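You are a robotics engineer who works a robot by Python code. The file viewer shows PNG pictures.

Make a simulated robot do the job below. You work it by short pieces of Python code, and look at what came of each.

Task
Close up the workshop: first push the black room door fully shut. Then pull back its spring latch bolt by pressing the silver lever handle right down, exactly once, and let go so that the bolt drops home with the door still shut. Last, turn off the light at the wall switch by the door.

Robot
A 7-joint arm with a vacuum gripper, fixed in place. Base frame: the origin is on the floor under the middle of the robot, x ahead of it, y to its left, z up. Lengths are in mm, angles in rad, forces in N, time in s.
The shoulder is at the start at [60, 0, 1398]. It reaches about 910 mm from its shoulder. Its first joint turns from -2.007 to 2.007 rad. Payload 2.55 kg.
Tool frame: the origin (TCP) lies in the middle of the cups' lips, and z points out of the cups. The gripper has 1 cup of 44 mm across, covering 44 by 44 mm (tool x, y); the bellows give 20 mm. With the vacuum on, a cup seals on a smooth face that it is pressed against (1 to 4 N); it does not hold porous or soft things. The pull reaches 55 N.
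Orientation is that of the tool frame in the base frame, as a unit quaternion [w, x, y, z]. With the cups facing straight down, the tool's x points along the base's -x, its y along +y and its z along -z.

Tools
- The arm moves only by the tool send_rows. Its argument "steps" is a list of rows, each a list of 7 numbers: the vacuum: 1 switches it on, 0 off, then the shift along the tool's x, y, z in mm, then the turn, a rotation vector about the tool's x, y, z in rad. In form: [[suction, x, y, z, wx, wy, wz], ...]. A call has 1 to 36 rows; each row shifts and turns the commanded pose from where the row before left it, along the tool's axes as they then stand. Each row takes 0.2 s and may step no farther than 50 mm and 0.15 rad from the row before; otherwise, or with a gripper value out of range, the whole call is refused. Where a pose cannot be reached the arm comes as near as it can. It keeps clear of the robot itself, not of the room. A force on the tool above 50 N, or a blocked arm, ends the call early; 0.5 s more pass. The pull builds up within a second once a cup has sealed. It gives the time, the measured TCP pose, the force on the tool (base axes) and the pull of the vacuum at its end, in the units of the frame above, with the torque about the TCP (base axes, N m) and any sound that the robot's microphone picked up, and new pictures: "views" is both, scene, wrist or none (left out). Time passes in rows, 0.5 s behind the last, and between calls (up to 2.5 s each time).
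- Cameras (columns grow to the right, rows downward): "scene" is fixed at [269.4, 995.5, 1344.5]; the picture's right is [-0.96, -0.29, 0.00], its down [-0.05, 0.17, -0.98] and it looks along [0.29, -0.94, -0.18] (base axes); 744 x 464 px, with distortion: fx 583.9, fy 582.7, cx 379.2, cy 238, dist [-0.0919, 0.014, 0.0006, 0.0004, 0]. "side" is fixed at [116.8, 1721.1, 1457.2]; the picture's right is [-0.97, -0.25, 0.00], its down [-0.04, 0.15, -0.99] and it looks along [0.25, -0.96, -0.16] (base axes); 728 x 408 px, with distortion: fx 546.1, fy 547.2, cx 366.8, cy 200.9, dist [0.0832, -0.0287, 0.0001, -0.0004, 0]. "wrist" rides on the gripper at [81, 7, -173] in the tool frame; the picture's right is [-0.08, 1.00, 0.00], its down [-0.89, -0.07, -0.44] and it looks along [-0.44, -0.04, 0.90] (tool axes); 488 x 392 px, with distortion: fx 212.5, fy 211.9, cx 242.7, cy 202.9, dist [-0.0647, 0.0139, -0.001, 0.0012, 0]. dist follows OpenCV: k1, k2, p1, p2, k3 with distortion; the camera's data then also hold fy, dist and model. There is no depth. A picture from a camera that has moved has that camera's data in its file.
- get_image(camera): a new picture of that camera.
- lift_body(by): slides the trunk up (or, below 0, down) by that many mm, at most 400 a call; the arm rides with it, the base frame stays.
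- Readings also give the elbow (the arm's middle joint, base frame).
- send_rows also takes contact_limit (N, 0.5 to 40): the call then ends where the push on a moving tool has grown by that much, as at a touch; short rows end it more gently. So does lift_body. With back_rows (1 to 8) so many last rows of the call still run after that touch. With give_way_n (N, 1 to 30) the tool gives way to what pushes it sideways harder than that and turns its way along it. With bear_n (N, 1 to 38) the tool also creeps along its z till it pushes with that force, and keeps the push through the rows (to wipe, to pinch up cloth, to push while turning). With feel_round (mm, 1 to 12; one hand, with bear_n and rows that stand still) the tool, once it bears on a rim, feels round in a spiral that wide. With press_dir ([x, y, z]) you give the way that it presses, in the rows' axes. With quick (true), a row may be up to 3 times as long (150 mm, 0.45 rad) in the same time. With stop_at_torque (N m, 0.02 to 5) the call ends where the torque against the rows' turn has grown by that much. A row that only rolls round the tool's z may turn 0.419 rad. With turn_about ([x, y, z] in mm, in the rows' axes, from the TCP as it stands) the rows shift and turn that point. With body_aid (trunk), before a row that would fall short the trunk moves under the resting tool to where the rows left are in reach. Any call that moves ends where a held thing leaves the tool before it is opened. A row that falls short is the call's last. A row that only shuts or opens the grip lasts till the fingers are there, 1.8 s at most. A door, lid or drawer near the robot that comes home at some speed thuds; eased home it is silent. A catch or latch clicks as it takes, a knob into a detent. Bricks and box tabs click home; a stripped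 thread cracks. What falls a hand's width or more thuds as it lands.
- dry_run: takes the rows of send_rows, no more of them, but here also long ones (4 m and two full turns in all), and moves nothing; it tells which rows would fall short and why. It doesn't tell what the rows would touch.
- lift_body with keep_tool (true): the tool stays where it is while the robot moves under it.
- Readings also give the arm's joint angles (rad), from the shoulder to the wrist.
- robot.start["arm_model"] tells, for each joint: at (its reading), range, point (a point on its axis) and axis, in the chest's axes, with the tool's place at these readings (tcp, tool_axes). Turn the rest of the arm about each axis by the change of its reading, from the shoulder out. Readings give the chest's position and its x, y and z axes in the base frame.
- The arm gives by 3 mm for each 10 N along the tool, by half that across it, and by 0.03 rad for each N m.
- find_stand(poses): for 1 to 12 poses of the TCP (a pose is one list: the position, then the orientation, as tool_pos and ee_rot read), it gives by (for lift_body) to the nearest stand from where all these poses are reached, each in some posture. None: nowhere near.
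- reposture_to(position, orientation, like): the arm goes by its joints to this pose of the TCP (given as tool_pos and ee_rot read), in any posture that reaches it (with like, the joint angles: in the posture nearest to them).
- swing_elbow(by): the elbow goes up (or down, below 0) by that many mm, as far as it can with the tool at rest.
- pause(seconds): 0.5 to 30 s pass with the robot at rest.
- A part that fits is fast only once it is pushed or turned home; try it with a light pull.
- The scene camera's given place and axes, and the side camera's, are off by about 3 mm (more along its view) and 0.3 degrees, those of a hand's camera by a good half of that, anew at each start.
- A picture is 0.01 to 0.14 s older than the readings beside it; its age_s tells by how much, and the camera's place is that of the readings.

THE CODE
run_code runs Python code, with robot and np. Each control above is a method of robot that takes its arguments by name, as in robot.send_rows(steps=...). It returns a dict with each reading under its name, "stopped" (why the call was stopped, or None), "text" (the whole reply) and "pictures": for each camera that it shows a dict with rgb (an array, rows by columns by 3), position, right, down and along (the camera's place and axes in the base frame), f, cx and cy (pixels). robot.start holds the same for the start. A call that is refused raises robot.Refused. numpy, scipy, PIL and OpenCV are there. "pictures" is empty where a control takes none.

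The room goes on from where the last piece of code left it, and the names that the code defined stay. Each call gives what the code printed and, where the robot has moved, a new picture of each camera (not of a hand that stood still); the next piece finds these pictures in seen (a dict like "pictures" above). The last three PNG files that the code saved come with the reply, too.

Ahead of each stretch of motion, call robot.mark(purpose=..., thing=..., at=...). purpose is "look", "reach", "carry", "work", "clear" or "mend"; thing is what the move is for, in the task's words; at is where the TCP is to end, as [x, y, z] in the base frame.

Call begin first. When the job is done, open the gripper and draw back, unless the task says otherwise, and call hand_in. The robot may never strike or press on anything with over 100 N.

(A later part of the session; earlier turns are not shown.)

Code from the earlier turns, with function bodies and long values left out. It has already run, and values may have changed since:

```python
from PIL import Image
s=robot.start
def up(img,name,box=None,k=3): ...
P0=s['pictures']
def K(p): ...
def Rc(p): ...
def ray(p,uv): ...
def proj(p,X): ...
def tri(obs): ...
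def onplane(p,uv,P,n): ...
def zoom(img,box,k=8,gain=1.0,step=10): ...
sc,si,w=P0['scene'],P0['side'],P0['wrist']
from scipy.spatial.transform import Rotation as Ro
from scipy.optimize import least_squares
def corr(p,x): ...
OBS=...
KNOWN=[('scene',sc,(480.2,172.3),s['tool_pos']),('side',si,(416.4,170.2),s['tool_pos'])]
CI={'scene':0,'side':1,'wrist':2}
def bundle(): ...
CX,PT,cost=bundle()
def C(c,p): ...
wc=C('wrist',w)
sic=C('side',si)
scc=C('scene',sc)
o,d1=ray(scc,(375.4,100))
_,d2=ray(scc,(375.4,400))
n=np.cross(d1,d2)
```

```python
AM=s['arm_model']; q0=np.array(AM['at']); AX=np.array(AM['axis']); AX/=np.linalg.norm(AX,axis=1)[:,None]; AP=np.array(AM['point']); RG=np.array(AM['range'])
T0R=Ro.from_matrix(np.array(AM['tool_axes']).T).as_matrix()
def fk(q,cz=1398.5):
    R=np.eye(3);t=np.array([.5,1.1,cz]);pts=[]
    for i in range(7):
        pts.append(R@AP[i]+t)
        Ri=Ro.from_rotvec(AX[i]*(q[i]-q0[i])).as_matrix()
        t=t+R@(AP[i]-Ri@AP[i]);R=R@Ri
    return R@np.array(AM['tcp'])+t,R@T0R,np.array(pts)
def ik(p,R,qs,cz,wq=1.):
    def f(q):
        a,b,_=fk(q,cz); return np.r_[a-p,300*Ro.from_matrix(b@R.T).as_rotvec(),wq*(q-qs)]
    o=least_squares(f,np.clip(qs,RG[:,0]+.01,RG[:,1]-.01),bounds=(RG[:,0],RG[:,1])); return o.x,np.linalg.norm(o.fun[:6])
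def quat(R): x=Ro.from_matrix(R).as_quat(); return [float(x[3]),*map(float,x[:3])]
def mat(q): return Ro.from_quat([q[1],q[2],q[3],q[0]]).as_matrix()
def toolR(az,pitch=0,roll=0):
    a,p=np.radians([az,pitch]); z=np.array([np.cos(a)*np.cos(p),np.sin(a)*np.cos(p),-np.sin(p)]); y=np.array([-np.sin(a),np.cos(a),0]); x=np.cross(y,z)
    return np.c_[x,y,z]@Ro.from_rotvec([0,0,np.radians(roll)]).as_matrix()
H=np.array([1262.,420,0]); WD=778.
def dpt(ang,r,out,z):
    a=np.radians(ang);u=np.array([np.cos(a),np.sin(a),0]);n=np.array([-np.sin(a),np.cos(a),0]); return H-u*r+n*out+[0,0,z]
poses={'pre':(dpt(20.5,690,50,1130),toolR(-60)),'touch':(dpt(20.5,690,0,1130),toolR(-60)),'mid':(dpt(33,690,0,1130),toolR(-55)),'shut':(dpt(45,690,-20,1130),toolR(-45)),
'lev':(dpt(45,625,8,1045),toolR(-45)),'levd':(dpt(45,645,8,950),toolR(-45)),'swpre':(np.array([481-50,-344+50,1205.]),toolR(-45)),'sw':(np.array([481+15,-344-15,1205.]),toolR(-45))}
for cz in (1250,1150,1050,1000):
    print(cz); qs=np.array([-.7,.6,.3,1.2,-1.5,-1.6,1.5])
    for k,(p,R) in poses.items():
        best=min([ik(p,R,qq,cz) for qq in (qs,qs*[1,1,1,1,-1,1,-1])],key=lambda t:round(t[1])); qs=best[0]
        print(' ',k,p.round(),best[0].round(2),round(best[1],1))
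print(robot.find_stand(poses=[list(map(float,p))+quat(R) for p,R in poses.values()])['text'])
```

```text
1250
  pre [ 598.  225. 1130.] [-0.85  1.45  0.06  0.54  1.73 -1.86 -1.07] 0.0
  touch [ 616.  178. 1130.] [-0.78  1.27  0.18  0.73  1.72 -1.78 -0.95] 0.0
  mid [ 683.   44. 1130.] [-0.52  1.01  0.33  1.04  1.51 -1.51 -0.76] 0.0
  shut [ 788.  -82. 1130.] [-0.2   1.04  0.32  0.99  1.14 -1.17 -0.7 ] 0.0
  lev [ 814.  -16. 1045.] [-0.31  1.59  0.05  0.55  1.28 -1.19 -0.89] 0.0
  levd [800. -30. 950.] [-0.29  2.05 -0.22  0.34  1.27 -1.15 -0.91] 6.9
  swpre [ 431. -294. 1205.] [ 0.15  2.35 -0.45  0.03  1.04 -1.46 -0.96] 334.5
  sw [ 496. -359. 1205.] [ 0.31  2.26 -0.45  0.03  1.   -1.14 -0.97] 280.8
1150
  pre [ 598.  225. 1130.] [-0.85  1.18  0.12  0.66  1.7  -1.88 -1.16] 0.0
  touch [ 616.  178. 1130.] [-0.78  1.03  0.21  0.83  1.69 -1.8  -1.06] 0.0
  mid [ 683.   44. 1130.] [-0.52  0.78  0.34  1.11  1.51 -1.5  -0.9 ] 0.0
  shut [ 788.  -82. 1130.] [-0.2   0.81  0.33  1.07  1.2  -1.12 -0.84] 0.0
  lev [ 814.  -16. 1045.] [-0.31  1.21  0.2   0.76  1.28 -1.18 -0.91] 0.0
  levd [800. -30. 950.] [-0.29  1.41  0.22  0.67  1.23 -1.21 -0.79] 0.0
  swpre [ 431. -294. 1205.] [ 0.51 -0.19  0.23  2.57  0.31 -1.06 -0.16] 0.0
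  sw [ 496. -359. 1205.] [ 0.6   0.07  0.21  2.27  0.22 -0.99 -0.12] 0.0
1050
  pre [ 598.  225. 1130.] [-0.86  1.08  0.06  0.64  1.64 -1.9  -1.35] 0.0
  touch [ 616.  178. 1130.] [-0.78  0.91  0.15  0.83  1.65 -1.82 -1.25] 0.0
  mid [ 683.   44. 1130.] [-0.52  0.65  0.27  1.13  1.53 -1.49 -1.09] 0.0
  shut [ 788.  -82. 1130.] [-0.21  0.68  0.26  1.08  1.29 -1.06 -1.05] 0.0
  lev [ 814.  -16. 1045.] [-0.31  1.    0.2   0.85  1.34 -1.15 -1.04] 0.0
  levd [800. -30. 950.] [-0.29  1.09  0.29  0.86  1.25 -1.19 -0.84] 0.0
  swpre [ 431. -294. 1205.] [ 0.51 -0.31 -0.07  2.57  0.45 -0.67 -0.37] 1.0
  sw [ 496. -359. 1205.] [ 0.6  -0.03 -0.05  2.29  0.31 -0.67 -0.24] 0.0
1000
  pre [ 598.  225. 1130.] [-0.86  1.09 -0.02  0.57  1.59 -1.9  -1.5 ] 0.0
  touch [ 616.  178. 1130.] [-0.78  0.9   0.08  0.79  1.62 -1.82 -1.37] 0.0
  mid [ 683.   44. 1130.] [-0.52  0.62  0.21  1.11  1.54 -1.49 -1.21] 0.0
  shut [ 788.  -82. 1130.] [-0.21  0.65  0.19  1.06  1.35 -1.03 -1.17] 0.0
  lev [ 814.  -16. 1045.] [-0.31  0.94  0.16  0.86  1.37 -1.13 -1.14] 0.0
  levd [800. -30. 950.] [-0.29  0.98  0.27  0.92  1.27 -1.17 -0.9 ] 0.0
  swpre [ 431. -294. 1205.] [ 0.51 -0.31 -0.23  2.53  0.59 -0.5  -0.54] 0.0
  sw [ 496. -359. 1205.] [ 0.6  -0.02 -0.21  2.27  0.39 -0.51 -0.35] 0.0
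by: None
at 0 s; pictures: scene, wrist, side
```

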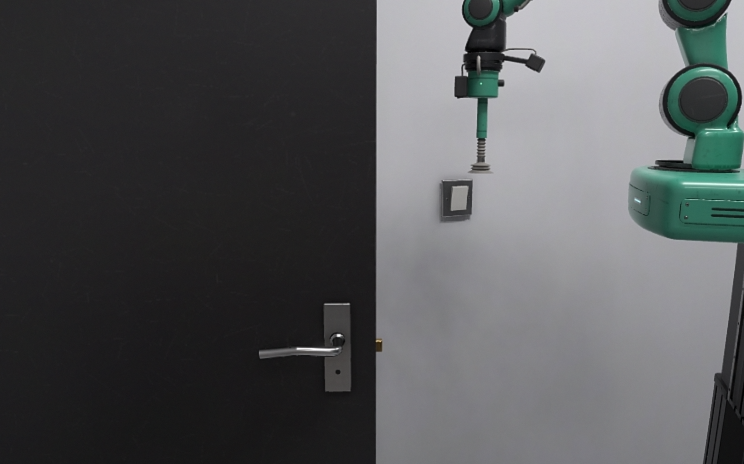

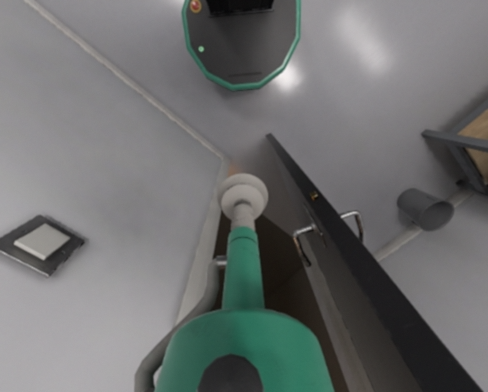

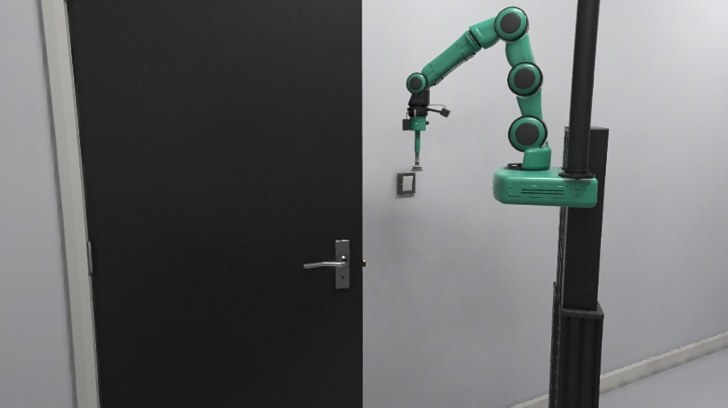

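```python
def PQ(p,R): return list(map(float,p))+quat(R)
for k,(p,R) in poses.items():
    print(k,robot.find_stand(poses=[PQ(p,R)])['text'])
L=list(poses.values())
print(robot.find_stand(poses=[PQ(*x) for x in L[:6]])['text'])
print(robot.find_stand(poses=[PQ(*x) for x in L[2:]])['text'])
```

```text
pre by: None
touch by: -200.0
mid by: -200.0
shut by: -200.0
lev by: -300.0
levd by: -400.0
swpre by: 0.0
sw by: 0.0
by: None
by: None
at 0 s; pictures: scene, wrist, side
```

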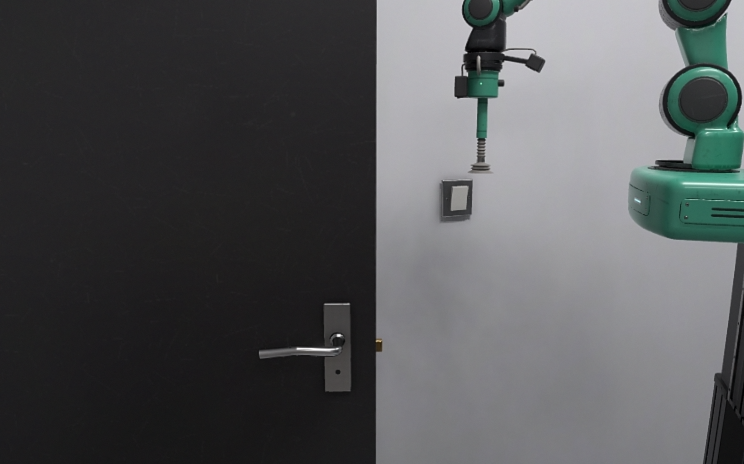

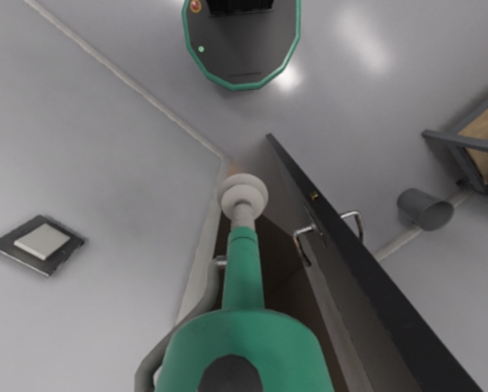

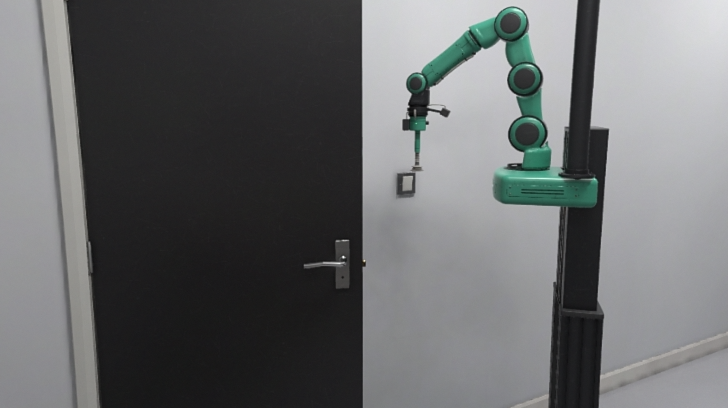

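```python
from scipy.interpolate import PchipInterpolator as PC
def rows_from(p,R,path,suc=0):
    out=[]
    for p2,R2 in path:
        out.append([suc,*map(float,R.T@(p2-p)),*map(float,Ro.from_matrix(R.T@R2).as_rotvec())]); p,R=p2,R2
    return out
def resample(f,mm=38,rad=.115,N=600,nmin=3):
    ts=np.linspace(0,1,N);P=[f(t) for t in ts]
    c=np.r_[0,np.cumsum([max(np.linalg.norm(b[0]-a[0])/mm,Ro.from_matrix(a[1].T@b[1]).magnitude()/rad,1e-9) for a,b in zip(P,P[1:])])]
    n=max(int(np.ceil(c[-1]))+2,nmin); wv=np.minimum(1,np.minimum(np.arange(1,n+1),np.arange(n,0,-1))/3.)
    return [f(t) for t in np.interp(np.cumsum(wv)/wv.sum()*c[-1],c,ts)]
def approach(p0,R0):
    pe,Re=dpt(20.5,695,45,1125),toolR(-57)
    def cyl(p,R): W=p-273*R[:,2]; return [np.degrees(np.arctan2(W[1],W[0]-60)),np.hypot(W[0]-60,W[1]),W[2]]
    a,b=cyl(p0,R0),cyl(pe,Re)
    # az, r, z of the wrist; tool pitch; tool yaw off the arm's plane; roll
    Kn=np.array([a+[90,0,a[0]],[24,330,a[2]-8,76,0,-1],[36,325,a[2]-20,48,0,0],[39,335,a[2]-45,18,0,0],[43,440,b[2]+25,4,-50,0],b+[0,-57-b[0],0]])
    S=PC([0,.2,.38,.56,.78,1],Kn)
    def f(t):
        az,r,z,pi,dy,ro=S(t);R=toolR(az+dy,pi,ro)
        return np.array([60+r*np.cos(np.radians(az)),r*np.sin(np.radians(az)),z])+273*R[:,2],R
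    return f
p0=np.array(s['tool_pos'])-[0,0,300];R0=mat(s['ee_rot'])
f=approach(p0,R0);print(f(0)[0]-p0,Ro.from_matrix(f(0)[1].T@R0).magnitude())
path=resample(f,42,.125);print(len(path))
def segd(X,a,b): t=np.clip((X-a)@(b-a)/((b-a)@(b-a)),0,1);return np.linalg.norm(X-a-t*(b-a))
q=q0.copy()
for p,R in path:
    q,e=ik(p,R,q,1098.5)
    B=[(p,22),(p-150*R[:,2],55),(p-273*R[:,2],50),(p+R@[90,7,-185],25)]
    dd=min(segd(X*[1,1,0],dpt(20.5,760,-20,0),dpt(20.5,0,-20,0))-28-r for X,r in B)
    dl=min(segd(X,PT['elbow'],PT['tip'])-8-r for X,r in B)
    print(p.round(),q.round(2),round(e,1),round(dd),round(dl))
print(robot.dry_run(steps=rows_from(p0,R0,path))['text'])
```

```text
[-0.546 -0.546 -0.001] 0.00282842523913033
29
[398. -16. 976.] [ 0.04  0.1  -0.03  2.14 -0.    0.93 -0.08] 0.0 137 250
[402.  12. 975.] [-0.04  0.1  -0.03  2.15 -0.    0.9  -0.07] 0.0 118 229
[408.  54. 974.] [-0.15  0.09 -0.02  2.15 -0.    0.86 -0.05] 0.0 96 201
[413.  95. 974.] [-0.26  0.09 -0.02  2.16 -0.    0.79 -0.03] 0.0 85 179
[418. 137. 975.] [-0.37  0.08 -0.01  2.16 -0.    0.72 -0.02] 0.0 83 152
[425. 178. 978.] [-0.45  0.08 -0.01  2.17 -0.    0.61 -0.01] 0.0 89 130
[436. 214. 986.] [-0.52  0.08  0.    2.17 -0.    0.49 -0.01] 0.0 95 111
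[448. 247. 997.] [-0.57  0.07  0.01  2.18 -0.    0.37 -0.  ] 0.0 103 100
[ 460.  277. 1012.] [-0.61  0.07  0.02  2.18 -0.    0.24  0.  ] 0.0 110 96
[ 473.  302. 1030.] [-0.63  0.07  0.03  2.18 -0.01  0.11  0.01] 0.0 115 99
[ 488.  323. 1050.] [-0.65  0.08  0.03  2.18  0.03 -0.03 -0.03] 0.0 117 105
[ 502.  340. 1073.] [-0.66  0.09  0.05  2.18  0.01 -0.17 -0.01] 0.0 119 118
[ 513.  356. 1096.] [-0.67  0.1   0.06  2.17  0.   -0.31 -0.  ] 0.0 121 136
[ 522.  373. 1119.] [-0.68  0.12  0.08  2.15  0.   -0.46 -0.  ] 0.0 125 158
[ 546.  375. 1130.] [-0.7   0.18  0.09  2.11  0.16 -0.58 -0.12] 0.0 122 154
[ 573.  362. 1132.] [-0.71  0.24  0.09  2.06  0.36 -0.66 -0.25] 0.0 112 140
[ 597.  345. 1133.] [-0.72  0.29  0.08  2.02  0.53 -0.73 -0.36] 0.0 102 127
[ 617.  325. 1133.] [-0.72  0.35  0.07  1.97  0.69 -0.8  -0.45] 0.0 93 111
[ 633.  305. 1132.] [-0.73  0.4   0.06  1.92  0.83 -0.88 -0.53] 0.0 83 98
[ 644.  285. 1132.] [-0.74  0.46  0.05  1.86  0.96 -0.96 -0.61] 0.0 60 89
[ 652.  267. 1131.] [-0.75  0.52  0.04  1.8   1.09 -1.05 -0.68] 0.0 40 84
[ 656.  251. 1130.] [-0.76  0.59  0.03  1.72  1.2  -1.14 -0.74] 0.0 24 82
[ 656.  237. 1130.] [-0.78  0.65  0.01  1.64  1.31 -1.23 -0.8 ] 0.0 11 82
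[ 651.  226. 1129.] [-0.79  0.73 -0.01  1.55  1.41 -1.34 -0.86] 0.0 2 82
[ 643.  219. 1128.] [-0.81  0.81 -0.03  1.44  1.5  -1.45 -0.92] 0.0 -2 82
[ 630.  215. 1127.] [-0.82  0.89 -0.06  1.33  1.58 -1.57 -0.98] 0.0 -1 81
[ 614.  215. 1126.] [-0.84  0.99 -0.09  1.19  1.64 -1.69 -1.04] 0.0 4 78
[ 602.  217. 1125.] [-0.85  1.06 -0.11  1.09  1.68 -1.78 -1.09] 0.0 11 76
[ 595.  219. 1125.] [-0.86  1.11 -0.13  1.03  1.69 -1.83 -1.12] 0.0 15 75
every row is in reach
at 0 s; pictures: scene, wrist, side
```

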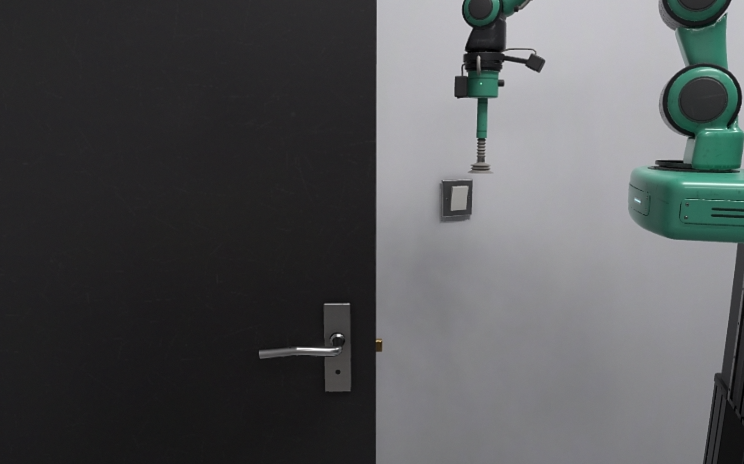

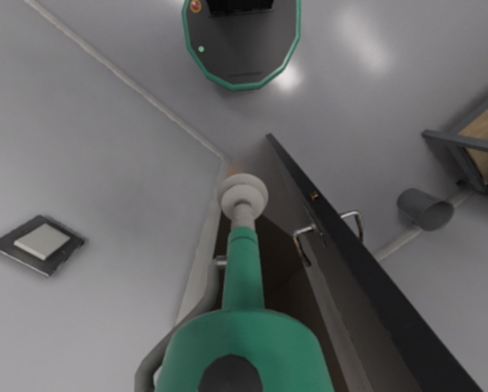

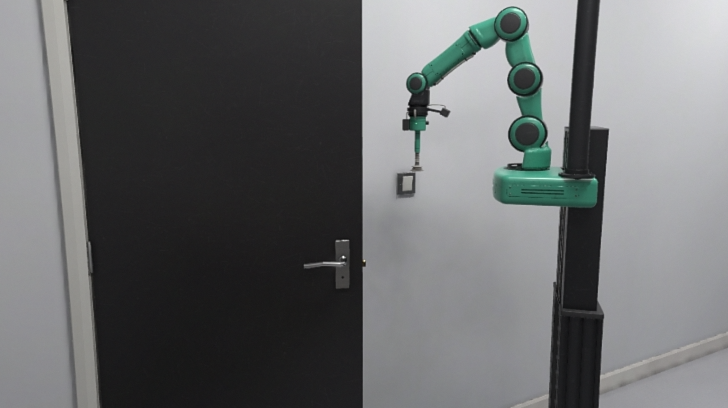

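```python
def approach(p0,R0):
    pe=dpt(20.5,695,50,1125)
    Kn=np.array([[*p0,-5,90,-5],[420,165,p0[2]+4,24,76,-1],[470,285,1020,34,48,0],[520,330,1105,35,18,0],[568,300,1125,-8,4,0],[*pe,-55,0,0]])
    S=PC([0,.2,.38,.56,.78,1],Kn); E=Ro.from_matrix(toolR(-5,90,-5).T@R0).as_rotvec()
    def f(t):
        v=S(t); return v[:3],toolR(*v[3:])@Ro.from_rotvec(E*(1-t)).as_matrix()
    return f
path=resample(approach(p0,R0),42,.125);print(len(path))
q=q0.copy()
for p,R in path:
    q,e=ik(p,R,q,1098.5)
    B=[(p,22),(p-150*R[:,2],55),(p-273*R[:,2],50),(p+R@[90,7,-185],25)]
    dd=min(segd(X*[1,1,0],dpt(20.5,760,-20,0),dpt(20.5,0,-20,0))-28-r for X,r in B)
    dl=min(segd(X,PT['elbow'],PT['tip'])-8-r for X,r in B)
    print(p.round(),q.round(2),round(e,1),round(dd),round(dl))
print(robot.dry_run(steps=rows_from(p0,R0,path))['text'])
```

```text
29
[397. -15. 976.] [ 0.05  0.09 -0.03  2.15  0.    0.92 -0.08] 0.0 138 251
[398.  12. 976.] [-0.03  0.08 -0.03  2.16  0.    0.91 -0.07] 0.0 121 232
[402.  52. 977.] [-0.15  0.07 -0.03  2.17  0.    0.87 -0.05] 0.0 102 207
[407.  93. 978.] [-0.26  0.07 -0.02  2.17  0.    0.81 -0.03] 0.0 90 184
[414. 133. 979.] [-0.36  0.07 -0.02  2.17 -0.    0.74 -0.02] 0.0 86 157
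[422. 172. 981.] [-0.45  0.08 -0.01  2.16 -0.01  0.65  0.  ] 0.0 89 134
[433. 209. 987.] [-0.52  0.08 -0.01  2.17 -0.01  0.53  0.02] 0.0 95 115
[444. 239. 996.] [-0.56  0.07  0.    2.18 -0.02  0.41  0.04] 0.0 102 102
[ 456.  263. 1006.] [-0.59  0.06  0.02  2.19 -0.04  0.27  0.05] 0.0 107 95
[ 468.  283. 1018.] [-0.61  0.05  0.04  2.21 -0.11  0.12  0.12] 0.0 111 91
[ 480.  298. 1034.] [-0.63  0.15 -0.14  2.34  0.49 -0.04 -0.47] 0.2 113 91
[ 490.  310. 1054.] [-0.64  0.14 -0.12  2.35  0.16 -0.18 -0.13] 0.0 115 95
[ 501.  321. 1076.] [-0.65  0.14 -0.11  2.36  0.1  -0.32 -0.08] 0.0 115 104
[ 513.  328. 1098.] [-0.64  0.15 -0.1   2.36  0.06 -0.48 -0.04] 0.0 112 114
[ 528.  329. 1110.] [-0.64  0.19 -0.07  2.35  0.1  -0.64 -0.07] 0.0 106 116
[ 538.  325. 1115.] [-0.7   0.23 -0.07  2.33  0.34 -0.74 -0.21] 0.0 111 114
[ 545.  321. 1119.] [-0.77  0.27 -0.07  2.3   0.57 -0.84 -0.33] 0.0 119 112
[ 551.  317. 1121.] [-0.84  0.32 -0.07  2.25  0.77 -0.93 -0.43] 0.0 122 110
[ 557.  312. 1123.] [-0.89  0.38 -0.08  2.18  0.94 -1.02 -0.52] 0.0 116 107
[ 562.  307. 1124.] [-0.93  0.45 -0.09  2.1   1.09 -1.11 -0.59] 0.0 109 104
[ 567.  301. 1125.] [-0.95  0.53 -0.1   2.01  1.22 -1.2  -0.66] 0.0 102 100
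[ 572.  294. 1125.] [-0.97  0.61 -0.11  1.91  1.33 -1.28 -0.72] 0.0 94 95
[ 577.  285. 1125.] [-0.97  0.69 -0.13  1.8   1.43 -1.37 -0.78] 0.0 84 90
[ 581.  275. 1125.] [-0.96  0.77 -0.15  1.69  1.5  -1.46 -0.83] 0.0 72 85
[ 585.  263. 1125.] [-0.95  0.85 -0.17  1.57  1.57 -1.54 -0.89] 0.0 60 80
[ 588.  251. 1125.] [-0.93  0.94 -0.19  1.44  1.62 -1.63 -0.95] 0.0 47 77
[ 591.  237. 1125.] [-0.9   1.03 -0.21  1.3   1.66 -1.71 -1.01] 0.0 34 75
[ 593.  228. 1125.] [-0.88  1.1  -0.23  1.2   1.68 -1.77 -1.06] 0.0 25 75
[ 594.  223. 1125.] [-0.87  1.13 -0.24  1.15  1.69 -1.8  -1.09] 0.0 20 75
would fall short: row 12, 14, 21, 22, 23, 24, 25, 26, 27, 28, 29 (row 12: joint 2 at its end (1 is at the shoulder); short by 15.0 mm and 0.07 rad; another posture of the arm reaches the last pose; with body_aid the robot looks for a place from which the rows are in reach)
at 0 s; pictures: scene, wrist, side
```

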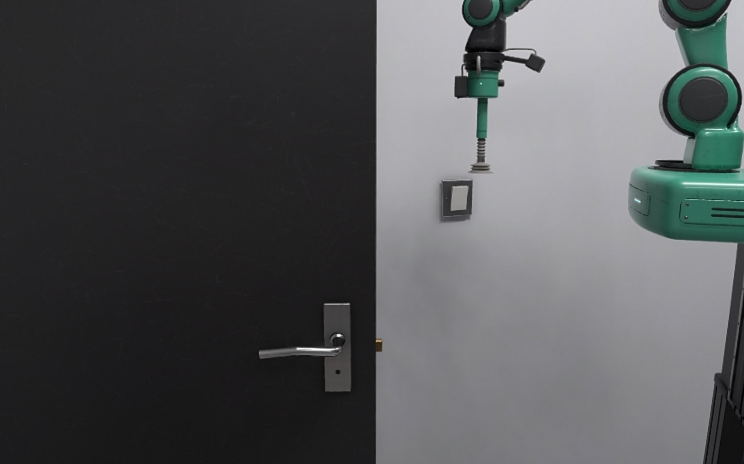

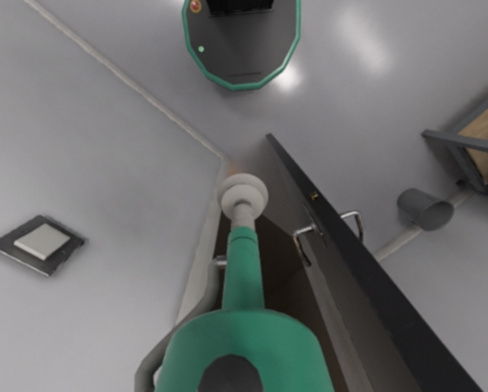

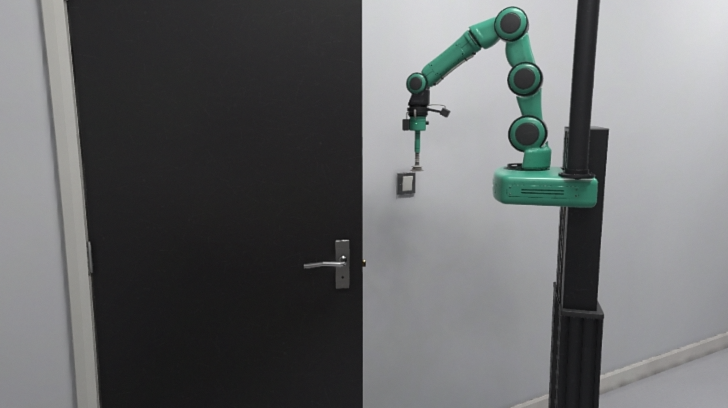

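```python
def azof(p): return np.degrees(np.arctan2(p[1]+.2,p[0]-60))
def approach(p0,R0):
    pe=dpt(20.5,695,50,1125)
    Kn=np.array([[*p0,0,90,-5],[420,165,p0[2]+4,0,76,-1],[475,285,1020,0,48,0],[535,335,1100,0,18,0],[590,295,1125,-36,4,0],[*pe,-55-azof(pe),0,0]])
    S=PC([0,.2,.38,.56,.78,1],Kn); E=Ro.from_matrix(toolR(azof(p0),90,-5).T@R0).as_rotvec()
    def f(t):
        v=S(t); return v[:3],toolR(azof(v)+v[3],*v[4:])@Ro.from_rotvec(E*max(0,1-4*t)).as_matrix()
    return f
path=resample(approach(p0,R0),42,.125);print(len(path))
q=q0.copy()
for p,R in path:
    q,e=ik(p,R,q,1098.5)
    B=[(p,22),(p-150*R[:,2],55),(p-273*R[:,2],50),(p+R@[90,7,-185],25)]
    dd=min(segd(X*[1,1,0],dpt(20.5,760,-20,0),dpt(20.5,0,-20,0))-28-r for X,r in B)
    dl=min(segd(X,PT['elbow'],PT['tip'])-8-r for X,r in B)
    print(p.round(),q.round(2),round(e,1),round(dd),round(dl))
print(robot.dry_run(steps=rows_from(p0,R0,path))['text'])
```

```text
29
[397. -15. 976.] [ 0.05  0.09 -0.03  2.15  0.    0.92 -0.08] 0.0 138 251
[398.  12. 976.] [-0.03  0.08 -0.03  2.16  0.    0.91 -0.07] 0.0 121 232
[401.  52. 977.] [-0.15  0.07 -0.03  2.17  0.    0.87 -0.05] 0.0 102 207
[407.  93. 978.] [-0.26  0.07 -0.02  2.17  0.    0.81 -0.04] 0.0 90 185
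[413. 133. 979.] [-0.36  0.07 -0.02  2.17 -0.    0.74 -0.02] 0.0 86 157
[422. 172. 981.] [-0.45  0.08 -0.01  2.16 -0.    0.65 -0.02] 0.0 89 134
[433. 208. 987.] [-0.51  0.08 -0.01  2.17 -0.    0.54 -0.01] 0.0 94 114
[446. 238. 996.] [-0.55  0.07  0.    2.17 -0.    0.41 -0.  ] 0.0 100 100
[ 460.  263. 1007.] [-0.58  0.07  0.02  2.19 -0.    0.27  0.  ] 0.0 104 91
[ 473.  283. 1018.] [-0.6   0.07  0.03  2.2  -0.01  0.12  0.01] 0.0 106 87
[ 487.  299. 1033.] [-0.61  0.07  0.05  2.21  0.02 -0.02 -0.02] 0.0 107 86
[ 499.  313. 1052.] [-0.62  0.07  0.06  2.22  0.   -0.17 -0.  ] 0.0 107 91
[ 512.  324. 1072.] [-0.62  0.08  0.08  2.22  0.   -0.32 -0.  ] 0.0 106 100
[ 527.  333. 1092.] [-0.62  0.1   0.1   2.21  0.   -0.47 -0.  ] 0.0 103 110
[ 545.  334. 1106.] [-0.62  0.14  0.12  2.19  0.08 -0.61 -0.05] 0.0 96 113
[ 558.  328. 1112.] [-0.67  0.17  0.13  2.17  0.31 -0.71 -0.2 ] 0.0 98 110
[ 568.  323. 1117.] [-0.73  0.22  0.12  2.14  0.53 -0.8  -0.32] 0.0 104 107
[ 576.  316. 1120.] [-0.78  0.27  0.11  2.09  0.73 -0.88 -0.43] 0.0 110 104
[ 582.  310. 1123.] [-0.83  0.33  0.1   2.03  0.9  -0.97 -0.52] 0.0 105 100
[ 587.  303. 1124.] [-0.87  0.39  0.09  1.96  1.05 -1.07 -0.6 ] 0.0 97 97
[ 590.  295. 1125.] [-0.9   0.46  0.07  1.88  1.19 -1.16 -0.67] 0.0 88 93
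[ 591.  287. 1125.] [-0.92  0.54  0.05  1.79  1.3  -1.25 -0.73] 0.0 80 89
[ 592.  277. 1125.] [-0.93  0.61  0.03  1.7   1.4  -1.34 -0.78] 0.0 71 85
[ 592.  267. 1125.] [-0.94  0.69  0.01  1.6   1.48 -1.44 -0.84] 0.0 62 81
[ 593.  257. 1125.] [-0.93  0.78 -0.01  1.49  1.55 -1.53 -0.89] 0.0 52 78
[ 593.  246. 1125.] [-0.92  0.87 -0.04  1.36  1.61 -1.62 -0.95] 0.0 41 76
[ 593.  235. 1125.] [-0.9   0.96 -0.07  1.23  1.66 -1.71 -1.02] 0.0 31 75
[ 593.  227. 1125.] [-0.88  1.03 -0.1   1.13  1.68 -1.77 -1.06] 0.0 24 75
[ 594.  223. 1125.] [-0.87  1.07 -0.11  1.08  1.69 -1.8  -1.09] 0.0 20 75
every row is in reach
at 0 s; pictures: scene, wrist, side
```

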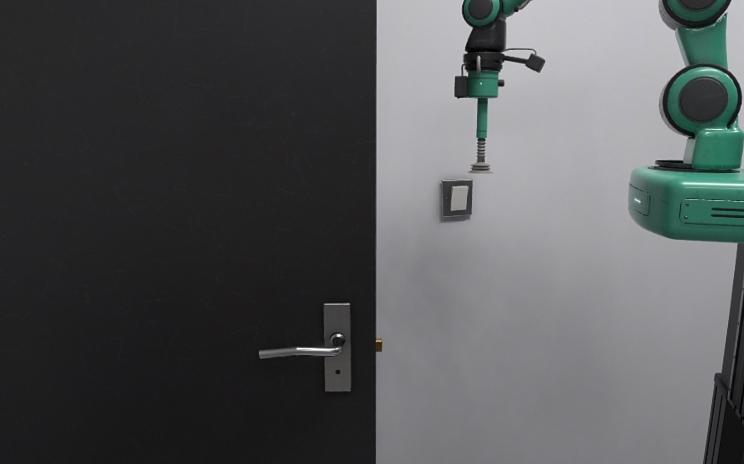

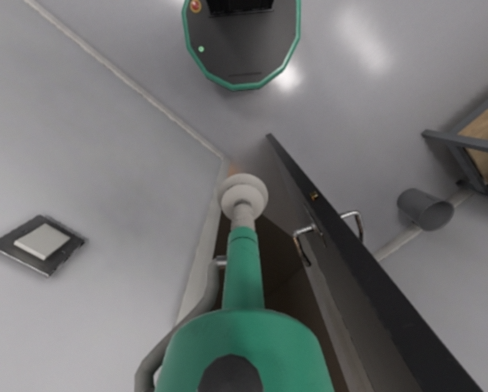

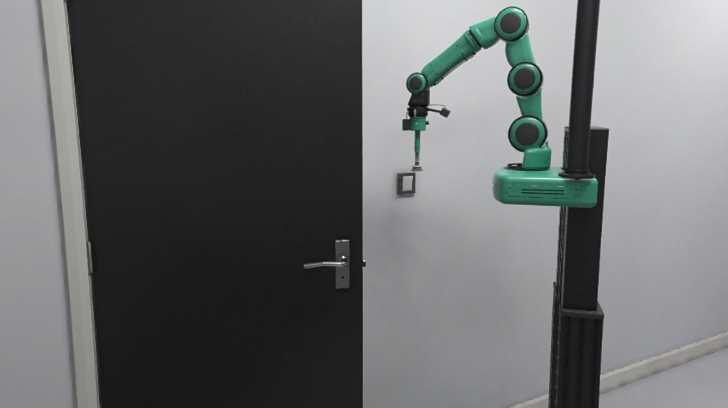

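```python
robot.mark(purpose='reach',thing='black room door',at=dpt(20.5,695,50,1125).round().tolist())
r=robot.lift_body(by=-300);print(r['text'])
r_low=r
PL={c:robot.get_image(camera=c)['pictures'][c] for c in ('wrist','scene','side')}
def cur(r): return np.array(r['tool_pos'],float),mat(r['ee_rot'])
p0,R0=cur(r)
path=resample(approach(p0,R0),42,.125);rows=rows_from(p0,R0,path)
d=robot.dry_run(steps=rows)['text'];print(d)
if 'every row is in reach' in d and not r['stopped']:
    r=robot.send_rows(steps=rows);print(r['text'])
up(PL['wrist']['rgb'],'w.png',k=2)
```

```text
t: 4.0
tool_pos: [396.2, -29.2, 978.2]
ee_rot: [0.001, 0.0, 1.0, 0.0]
contact_force: [-0.8, 0.0, -0.2]
ft_torque: [0.01, -0.03, -0.03]
pull: 0.0
joint angles: [0.091, 0.096, -0.03, 2.136, 0.0, 0.937, -0.091]
elbow: [120.0, -4.9, 1408.1]
trunk travel left (down, up): [-650.0, 340.0]
chest position: [0.6, 0.2, 1099.1]
chest axes: [[1.0, 0.0, -0.0003], [0.0, 1.0, -0.001], [0.0003, 0.001, 1.0]]
every row is in reach
t: 11.0
tool_pos: [593.1, 224.8, 1123.3]
ee_rot: [0.625, 0.324, 0.631, -0.326]
contact_force: [-0.6, 0.7, 0.0]
ft_torque: [-0.03, -0.01, 0.02]
pull: 0.1
joint angles: [-0.867, 1.009, -0.031, 1.068, 1.693, -1.789, -1.084]
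elbow: [242.9, 216.2, 1239.3]
joints allow a turn about the tool's z of: [4.189, -1.92]
trunk travel left (down, up): [-650.0, 340.0]
chest position: [1.7, 2.8, 1098.0]
chest axes: [[1.0, 0.0, -0.0009], [0.0, 1.0, -0.0028], [0.0009, 0.0028, 1.0]]
at 11 s; pictures: scene, wrist, side, w.png
```

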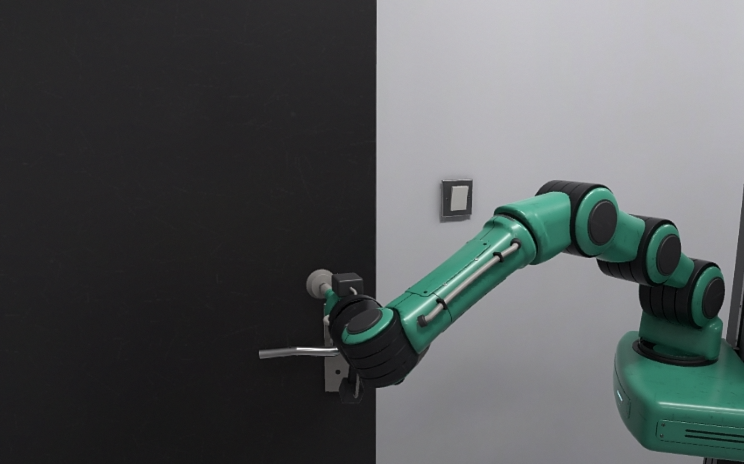

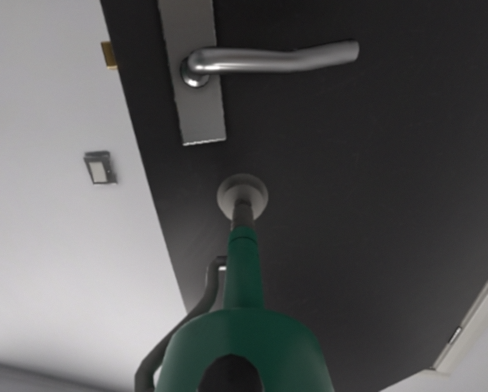

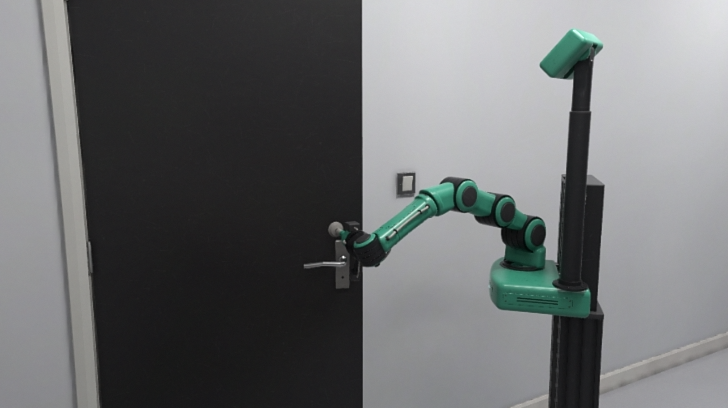

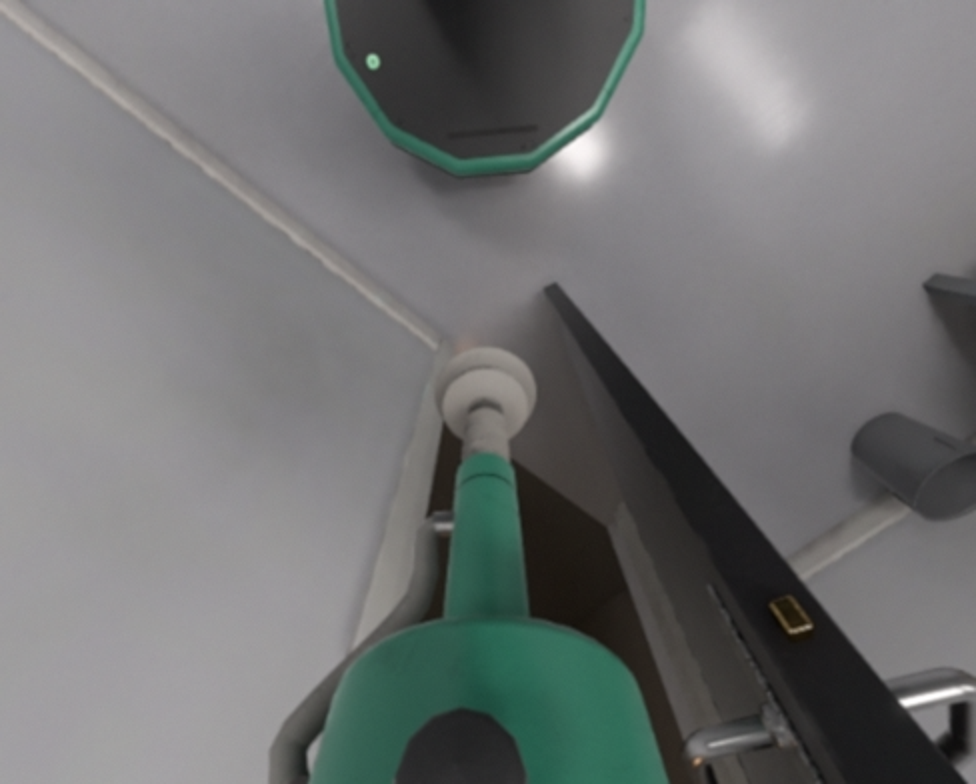

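```python
P1=dict(seen); r1=r
zoom(P1['wrist']['rgb'],(90,10,370,160),5,1.4).save('a.png')
zoom(PL['wrist']['rgb'],(370,280,430,335),14,1.5).save('b.png')
ims=[zoom(P1['wrist']['rgb'],(75,140,130,195),9,1.2),zoom(P1['wrist']['rgb'],(425,320,480,375),9,1.2),zoom(P1['scene']['rgb'],(295,255,350,310),9,1.2),zoom(P1['side']['rgb'],(310,205,365,260),9,1.2)]
def tile(ims,name,nc=2):
    W=max(i.width for i in ims);Hh=max(i.height for i in ims);o=Image.new('RGB',(W*nc,Hh*((len(ims)+nc-1)//nc)))
    for k,i in enumerate(ims): o.paste(i,(W*(k%nc),Hh*(k//nc)))
    o.save(name)
tile(ims,'c.png')
```

```text
at 11 s; pictures: a.png, b.png, c.png
```

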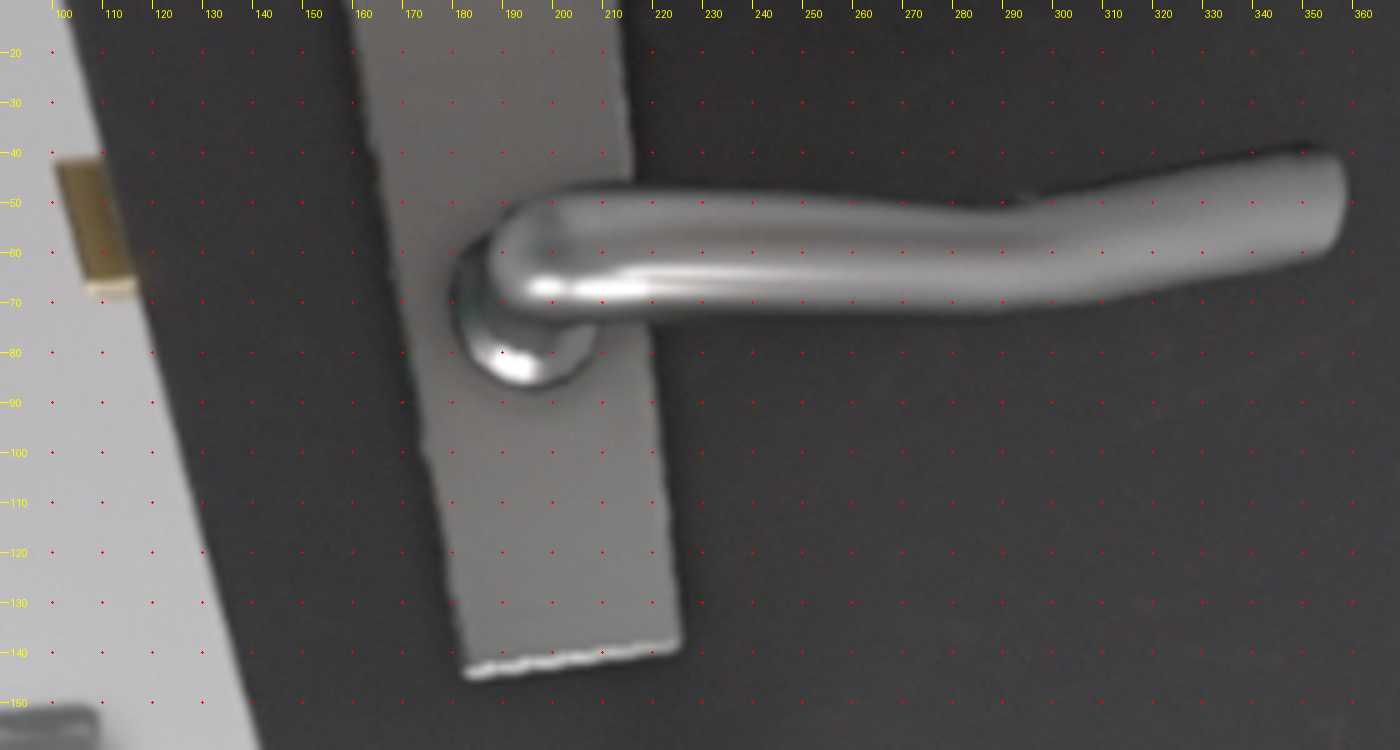

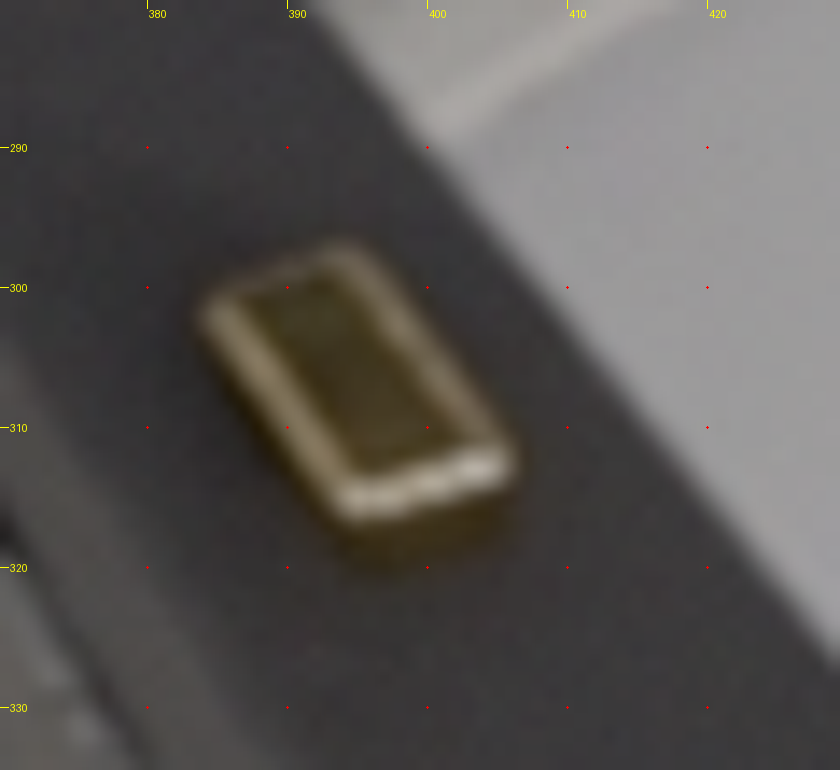

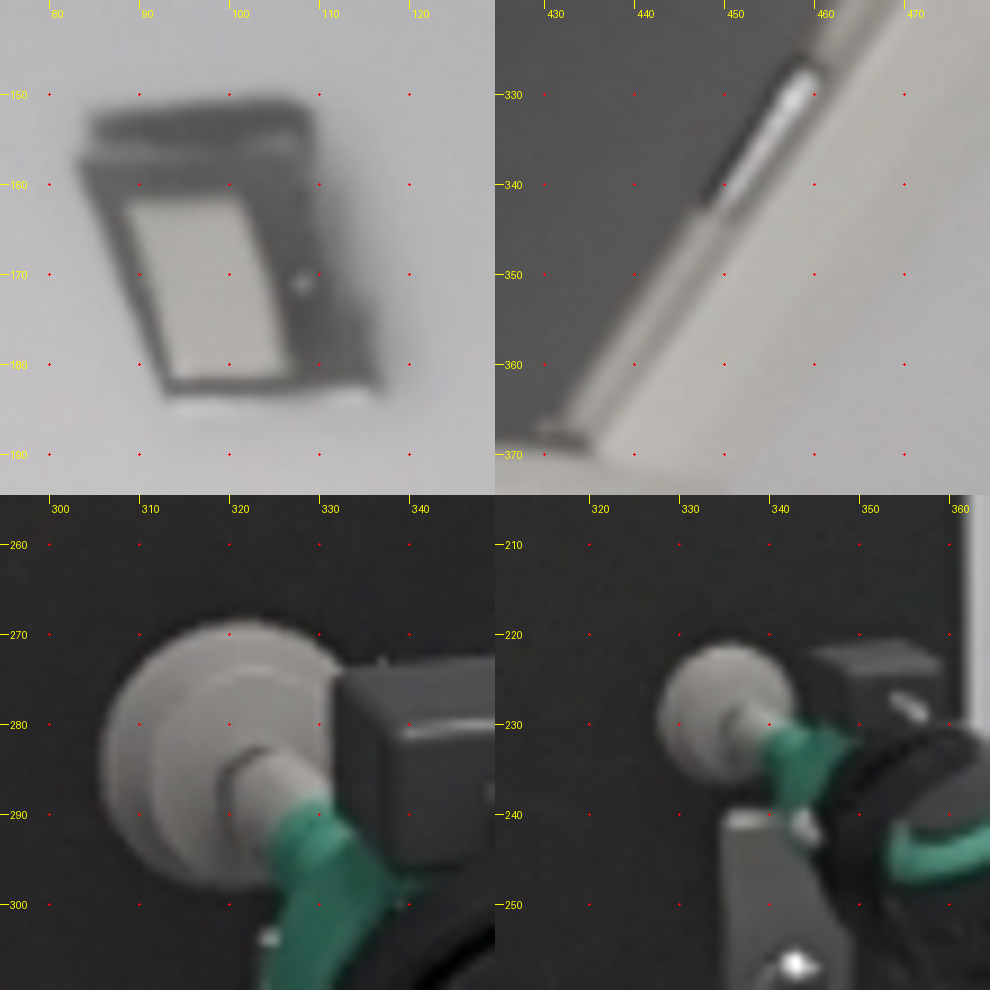

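```python
w1=P1['wrist']
KNOWN+= [('scene',sc,(321,283.5),r1['tool_pos']),('side',si,(335.2,228.8),r1['tool_pos'])]
OBS['hTL'].append(('wrist',w1,(225.8,137.5)));OBS['hTR'].append(('wrist',w1,(182,143.3)))
OBS['tip'].append(('wrist',w1,(353.5,49.5)))
OBS['rTL'].append(('wrist',w1,(106.5,181.2)));OBS['rTR'].append(('wrist',w1,(93.7,181.7)))
OBS['rBL'].append(('wrist',w1,(101.3,161.6)));OBS['rBR'].append(('wrist',w1,(88.2,162.2)))
OBS['pBR'].append(('wrist',w1,(83,157.3)))
OBS['lmid']=[('scene',sc,(296,350.5)),('side',si,(322.5,263.3)),('wrist',w1,(288,62))]
OBS['hub']=[('scene',sc,(336.8,339.3)),('wrist',w1,(194,71.5))]
CX,PT,cost=bundle();print(CX,cost)
for n in PT: print(n,PT[n].round(1))
wc=C('wrist',w); sic=C('side',si); scc=C('scene',sc); w1c=C('wrist',w1); wl=C('wrist',PL['wrist'])
def vline(obs):
    A=[];b=[]
    for p,uv in obs:
        o,d=ray(p,uv);n=np.array([-d[1],d[0]]);n/=np.linalg.norm(n);A.append(n);b.append(n@o[:2])
    x=np.linalg.lstsq(np.array(A),np.array(b),rcond=None)[0];return x,np.array(A)@x-b
hh=vline([(sic,(89.8,257)),(w1c,(454.3,335))]);print('hinge',hh)
ee=vline([(scc,(375.4,400)),(wc,(339,214.5)),(wc,(380,266)),(w1c,(110,40)),(w1c,(139,150)),(wl,(420,315.5))]);print('edge',ee)
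dv=hh[0]-ee[0];print(np.linalg.norm(dv),np.degrees(np.arctan2(dv[1],dv[0])))
u0=np.r_[dv/np.linalg.norm(dv),0];n0=np.array([-u0[1],u0[0],0]);E0=np.r_[ee[0],0]
for n in ('latch','hub','elbow','lmid','tip','hTL','hTR'): print(n,round((PT[n]-E0)@u0,1),round((PT[n]-E0)@n0,1),PT[n][2].round(1))
```

```text
[[-0.212 -1.789 -3.374 -0.001 -0.004  0.002]
 [-0.101  0.423 -2.175 -0.001 -0.003 -0.   ]
 [ 0.14  -0.339  3.314 -0.001 -0.001  0.002]] 12.445402114909045
latch [533.5 126.3 998.3]
elbow [ 572.7  221.7 1019.4]
key [588.8 174.1 964. ]
tip [ 682.7  259.5 1014.4]
rTL [ 495.3 -323.  1218.4]
rTR [ 463.9 -352.7 1218.9]
rBL [ 499.9 -327.7 1164.8]
rBR [ 468.6 -358.1 1164.7]
pTL [ 516.9 -316.1 1233.5]
pBL [ 516.3 -318.9 1152. ]
pBR [ 458.8 -376.3 1151.5]
hTL [ 608.9  181.  1076.7]
hTR [ 569.2  167.8 1076.8]
hBL [611.  175.9 926.7]
hBR [570.9 162.5 927.3]
lmid [ 627.   244.9 1022.5]
hub [ 588.9  173.8 1019. ]
hinge (array([1267.683,  416.863]), array([-0.,  0.]))
edge (array([533.315, 148.613]), array([ 0.816,  0.38 ,  0.886, -0.29 , -0.588, -1.41 ]))
781.8273648437565 20.06626553617274
latch -7.5 -21.0 998.3
hub 60.8 4.6 1019.0
elbow 62.1 55.1 1019.4
lmid 121.0 58.3 1022.5
tip 178.4 52.9 1014.4
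hTL 82.1 4.5 1076.7
hTR 40.3 5.7 1076.8
at 11 s; pictures: none, as the robot has not moved
```

```python
H=np.r_[hh[0],0];WD=np.linalg.norm(dv);A0=20.07
p,R=cur(r);rr=(H-p)@u0;out0=(p-H)@n0;print(rr,out0)
steps=np.array([6,10,10,8,6,5,5,5,6,7,8,9,10,11,12,13,13,13,13,13,13,13,13,12,12,11,10,9,8,7,6,5,4,2.])
path=[]
for d_ in np.cumsum(steps):
    if d_<out0: a=A0;o_=out0-d_
    else: a=A0+np.degrees((d_-out0)/rr);o_=0
    path.append((dpt(a,rr,o_,1123.5),toolR(np.interp(a,[20,30,44.5],[-55,-55,-45.5]))))
print(a,path[-1][0])
rows=rows_from(p,R,path);d=robot.dry_run(steps=rows)['text'];print(d)
if 'every row' in d:
    robot.mark(purpose='work',thing='black room door',at=dpt(44.7,rr,-15,1123.5).round().tolist())
    r=robot.send_rows(steps=rows);print(r['text'])
```

```text
699.5311494836111 51.049812829365315
41.11575511875592 [ 740.668  -43.136 1123.5  ]
every row is in reach
t: 18.3
tool_pos: [740.0, -45.4, 1124.7]
ee_rot: [0.649, 0.287, 0.644, -0.287]
contact_force: [-0.5, 0.4, -0.2]
ft_torque: [-0.01, -0.01, 0.01]
pull: 0.1
joint angles: [-0.302, 0.752, 0.098, 1.379, 1.292, -1.237, -0.859]
elbow: [297.1, 73.7, 1293.7]
joints allow a turn about the tool's z of: [3.84, -2.094]
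trunk travel left (down, up): [-650.0, 340.0]
chest position: [1.6, 1.1, 1098.6]
chest axes: [[1.0, 0.0, -0.0013], [0.0, 1.0, -0.0016], [0.0013, 0.0016, 1.0]]
at 18 s; pictures: scene, wrist, side
```

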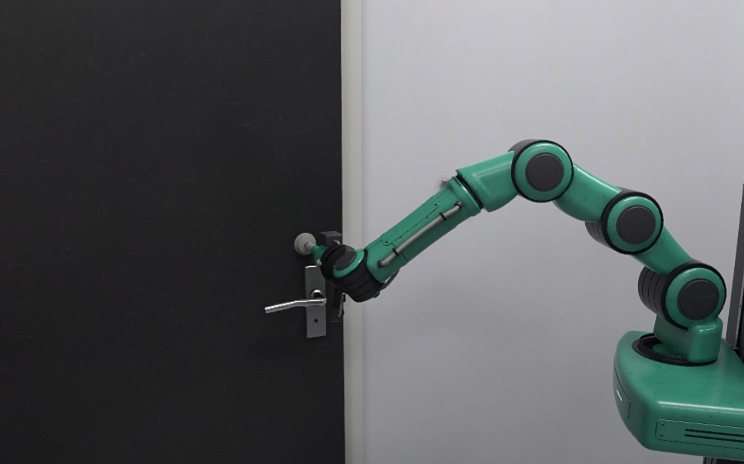

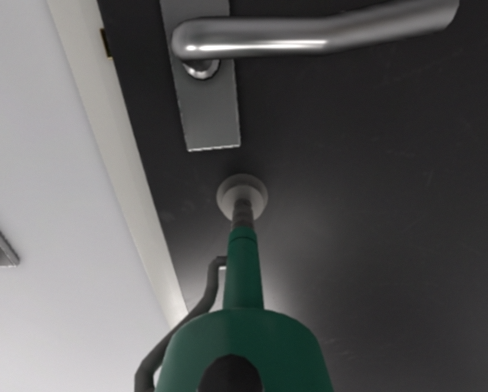

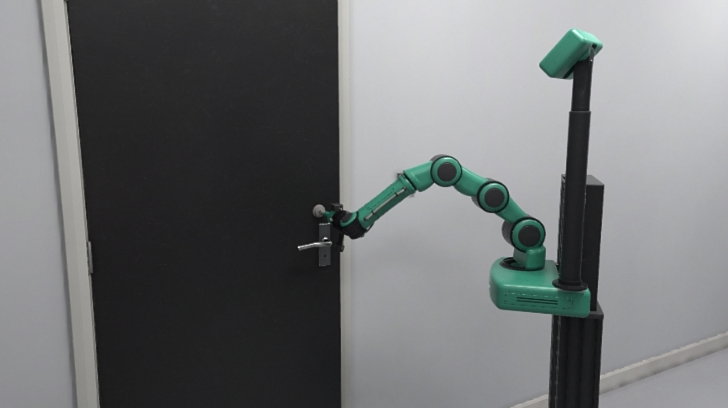

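```python
P2=dict(seen);r2=r
def door_pt(n,ang):
    X=PT[n] if isinstance(n,str) else n
    return H+Ro.from_rotvec([0,0,np.radians(ang-A0)]).apply(X-H)
for a_ in (41,41.5,42): print(a_,proj(C('wrist',P2['wrist']),[door_pt('hTL',a_),door_pt('hTR',a_)]).round(1).tolist())
p,R=cur(r)
a0=np.degrees(np.arctan2(*(H-p)[[1,0]]));rr=np.hypot(*(H-p)[:2]);print(a0,rr)
path=[]
for k in range(1,25):
    a=a0+np.degrees(3*k/rr)
    path.append((dpt(a,rr,0,1124),toolR(np.interp(a,[20,30,44.5],[-55,-55,-45.5]))))
r=robot.send_rows(steps=rows_from(p,R,path),contact_limit=20);print(r['text'])
p,R=cur(r);print(np.degrees(np.arctan2(*(H-p)[[1,0]])))
```

```text
41 [[238.3, 144.4], [182.5, 149.8]]
41.5 [[238.3, 142.8], [184.5, 147.9]]
42 [[238.4, 141.3], [186.3, 146.2]]
41.21915436586341 701.524047247702
t: 23.1
tool_pos: [775.4, -81.6, 1124.3]
ee_rot: [0.652, 0.273, 0.653, -0.273]
contact_force: [-6.3, 5.6, 0.2]
ft_torque: [0.02, 0.08, 0.02]
pull: 0.1
joint angles: [-0.209, 0.798, 0.084, 1.311, 1.216, -1.115, -0.866]
elbow: [310.2, 52.6, 1277.7]
joints allow a turn about the tool's z of: [3.84, -2.094]
trunk travel left (down, up): [-651.0, 339.0]
chest position: [1.5, 2.8, 1098.8]
chest axes: [[1.0, -0.0005, -0.0001], [0.0005, 1.0, -0.0025], [0.0001, 0.0025, 1.0]]
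stopped in row 22: the force on the tool changed by as much as was asked; the commanded pose now lies on the row's line, as far along as the tool got
45.35740729157662
at 23 s; pictures: scene, wrist, side
```

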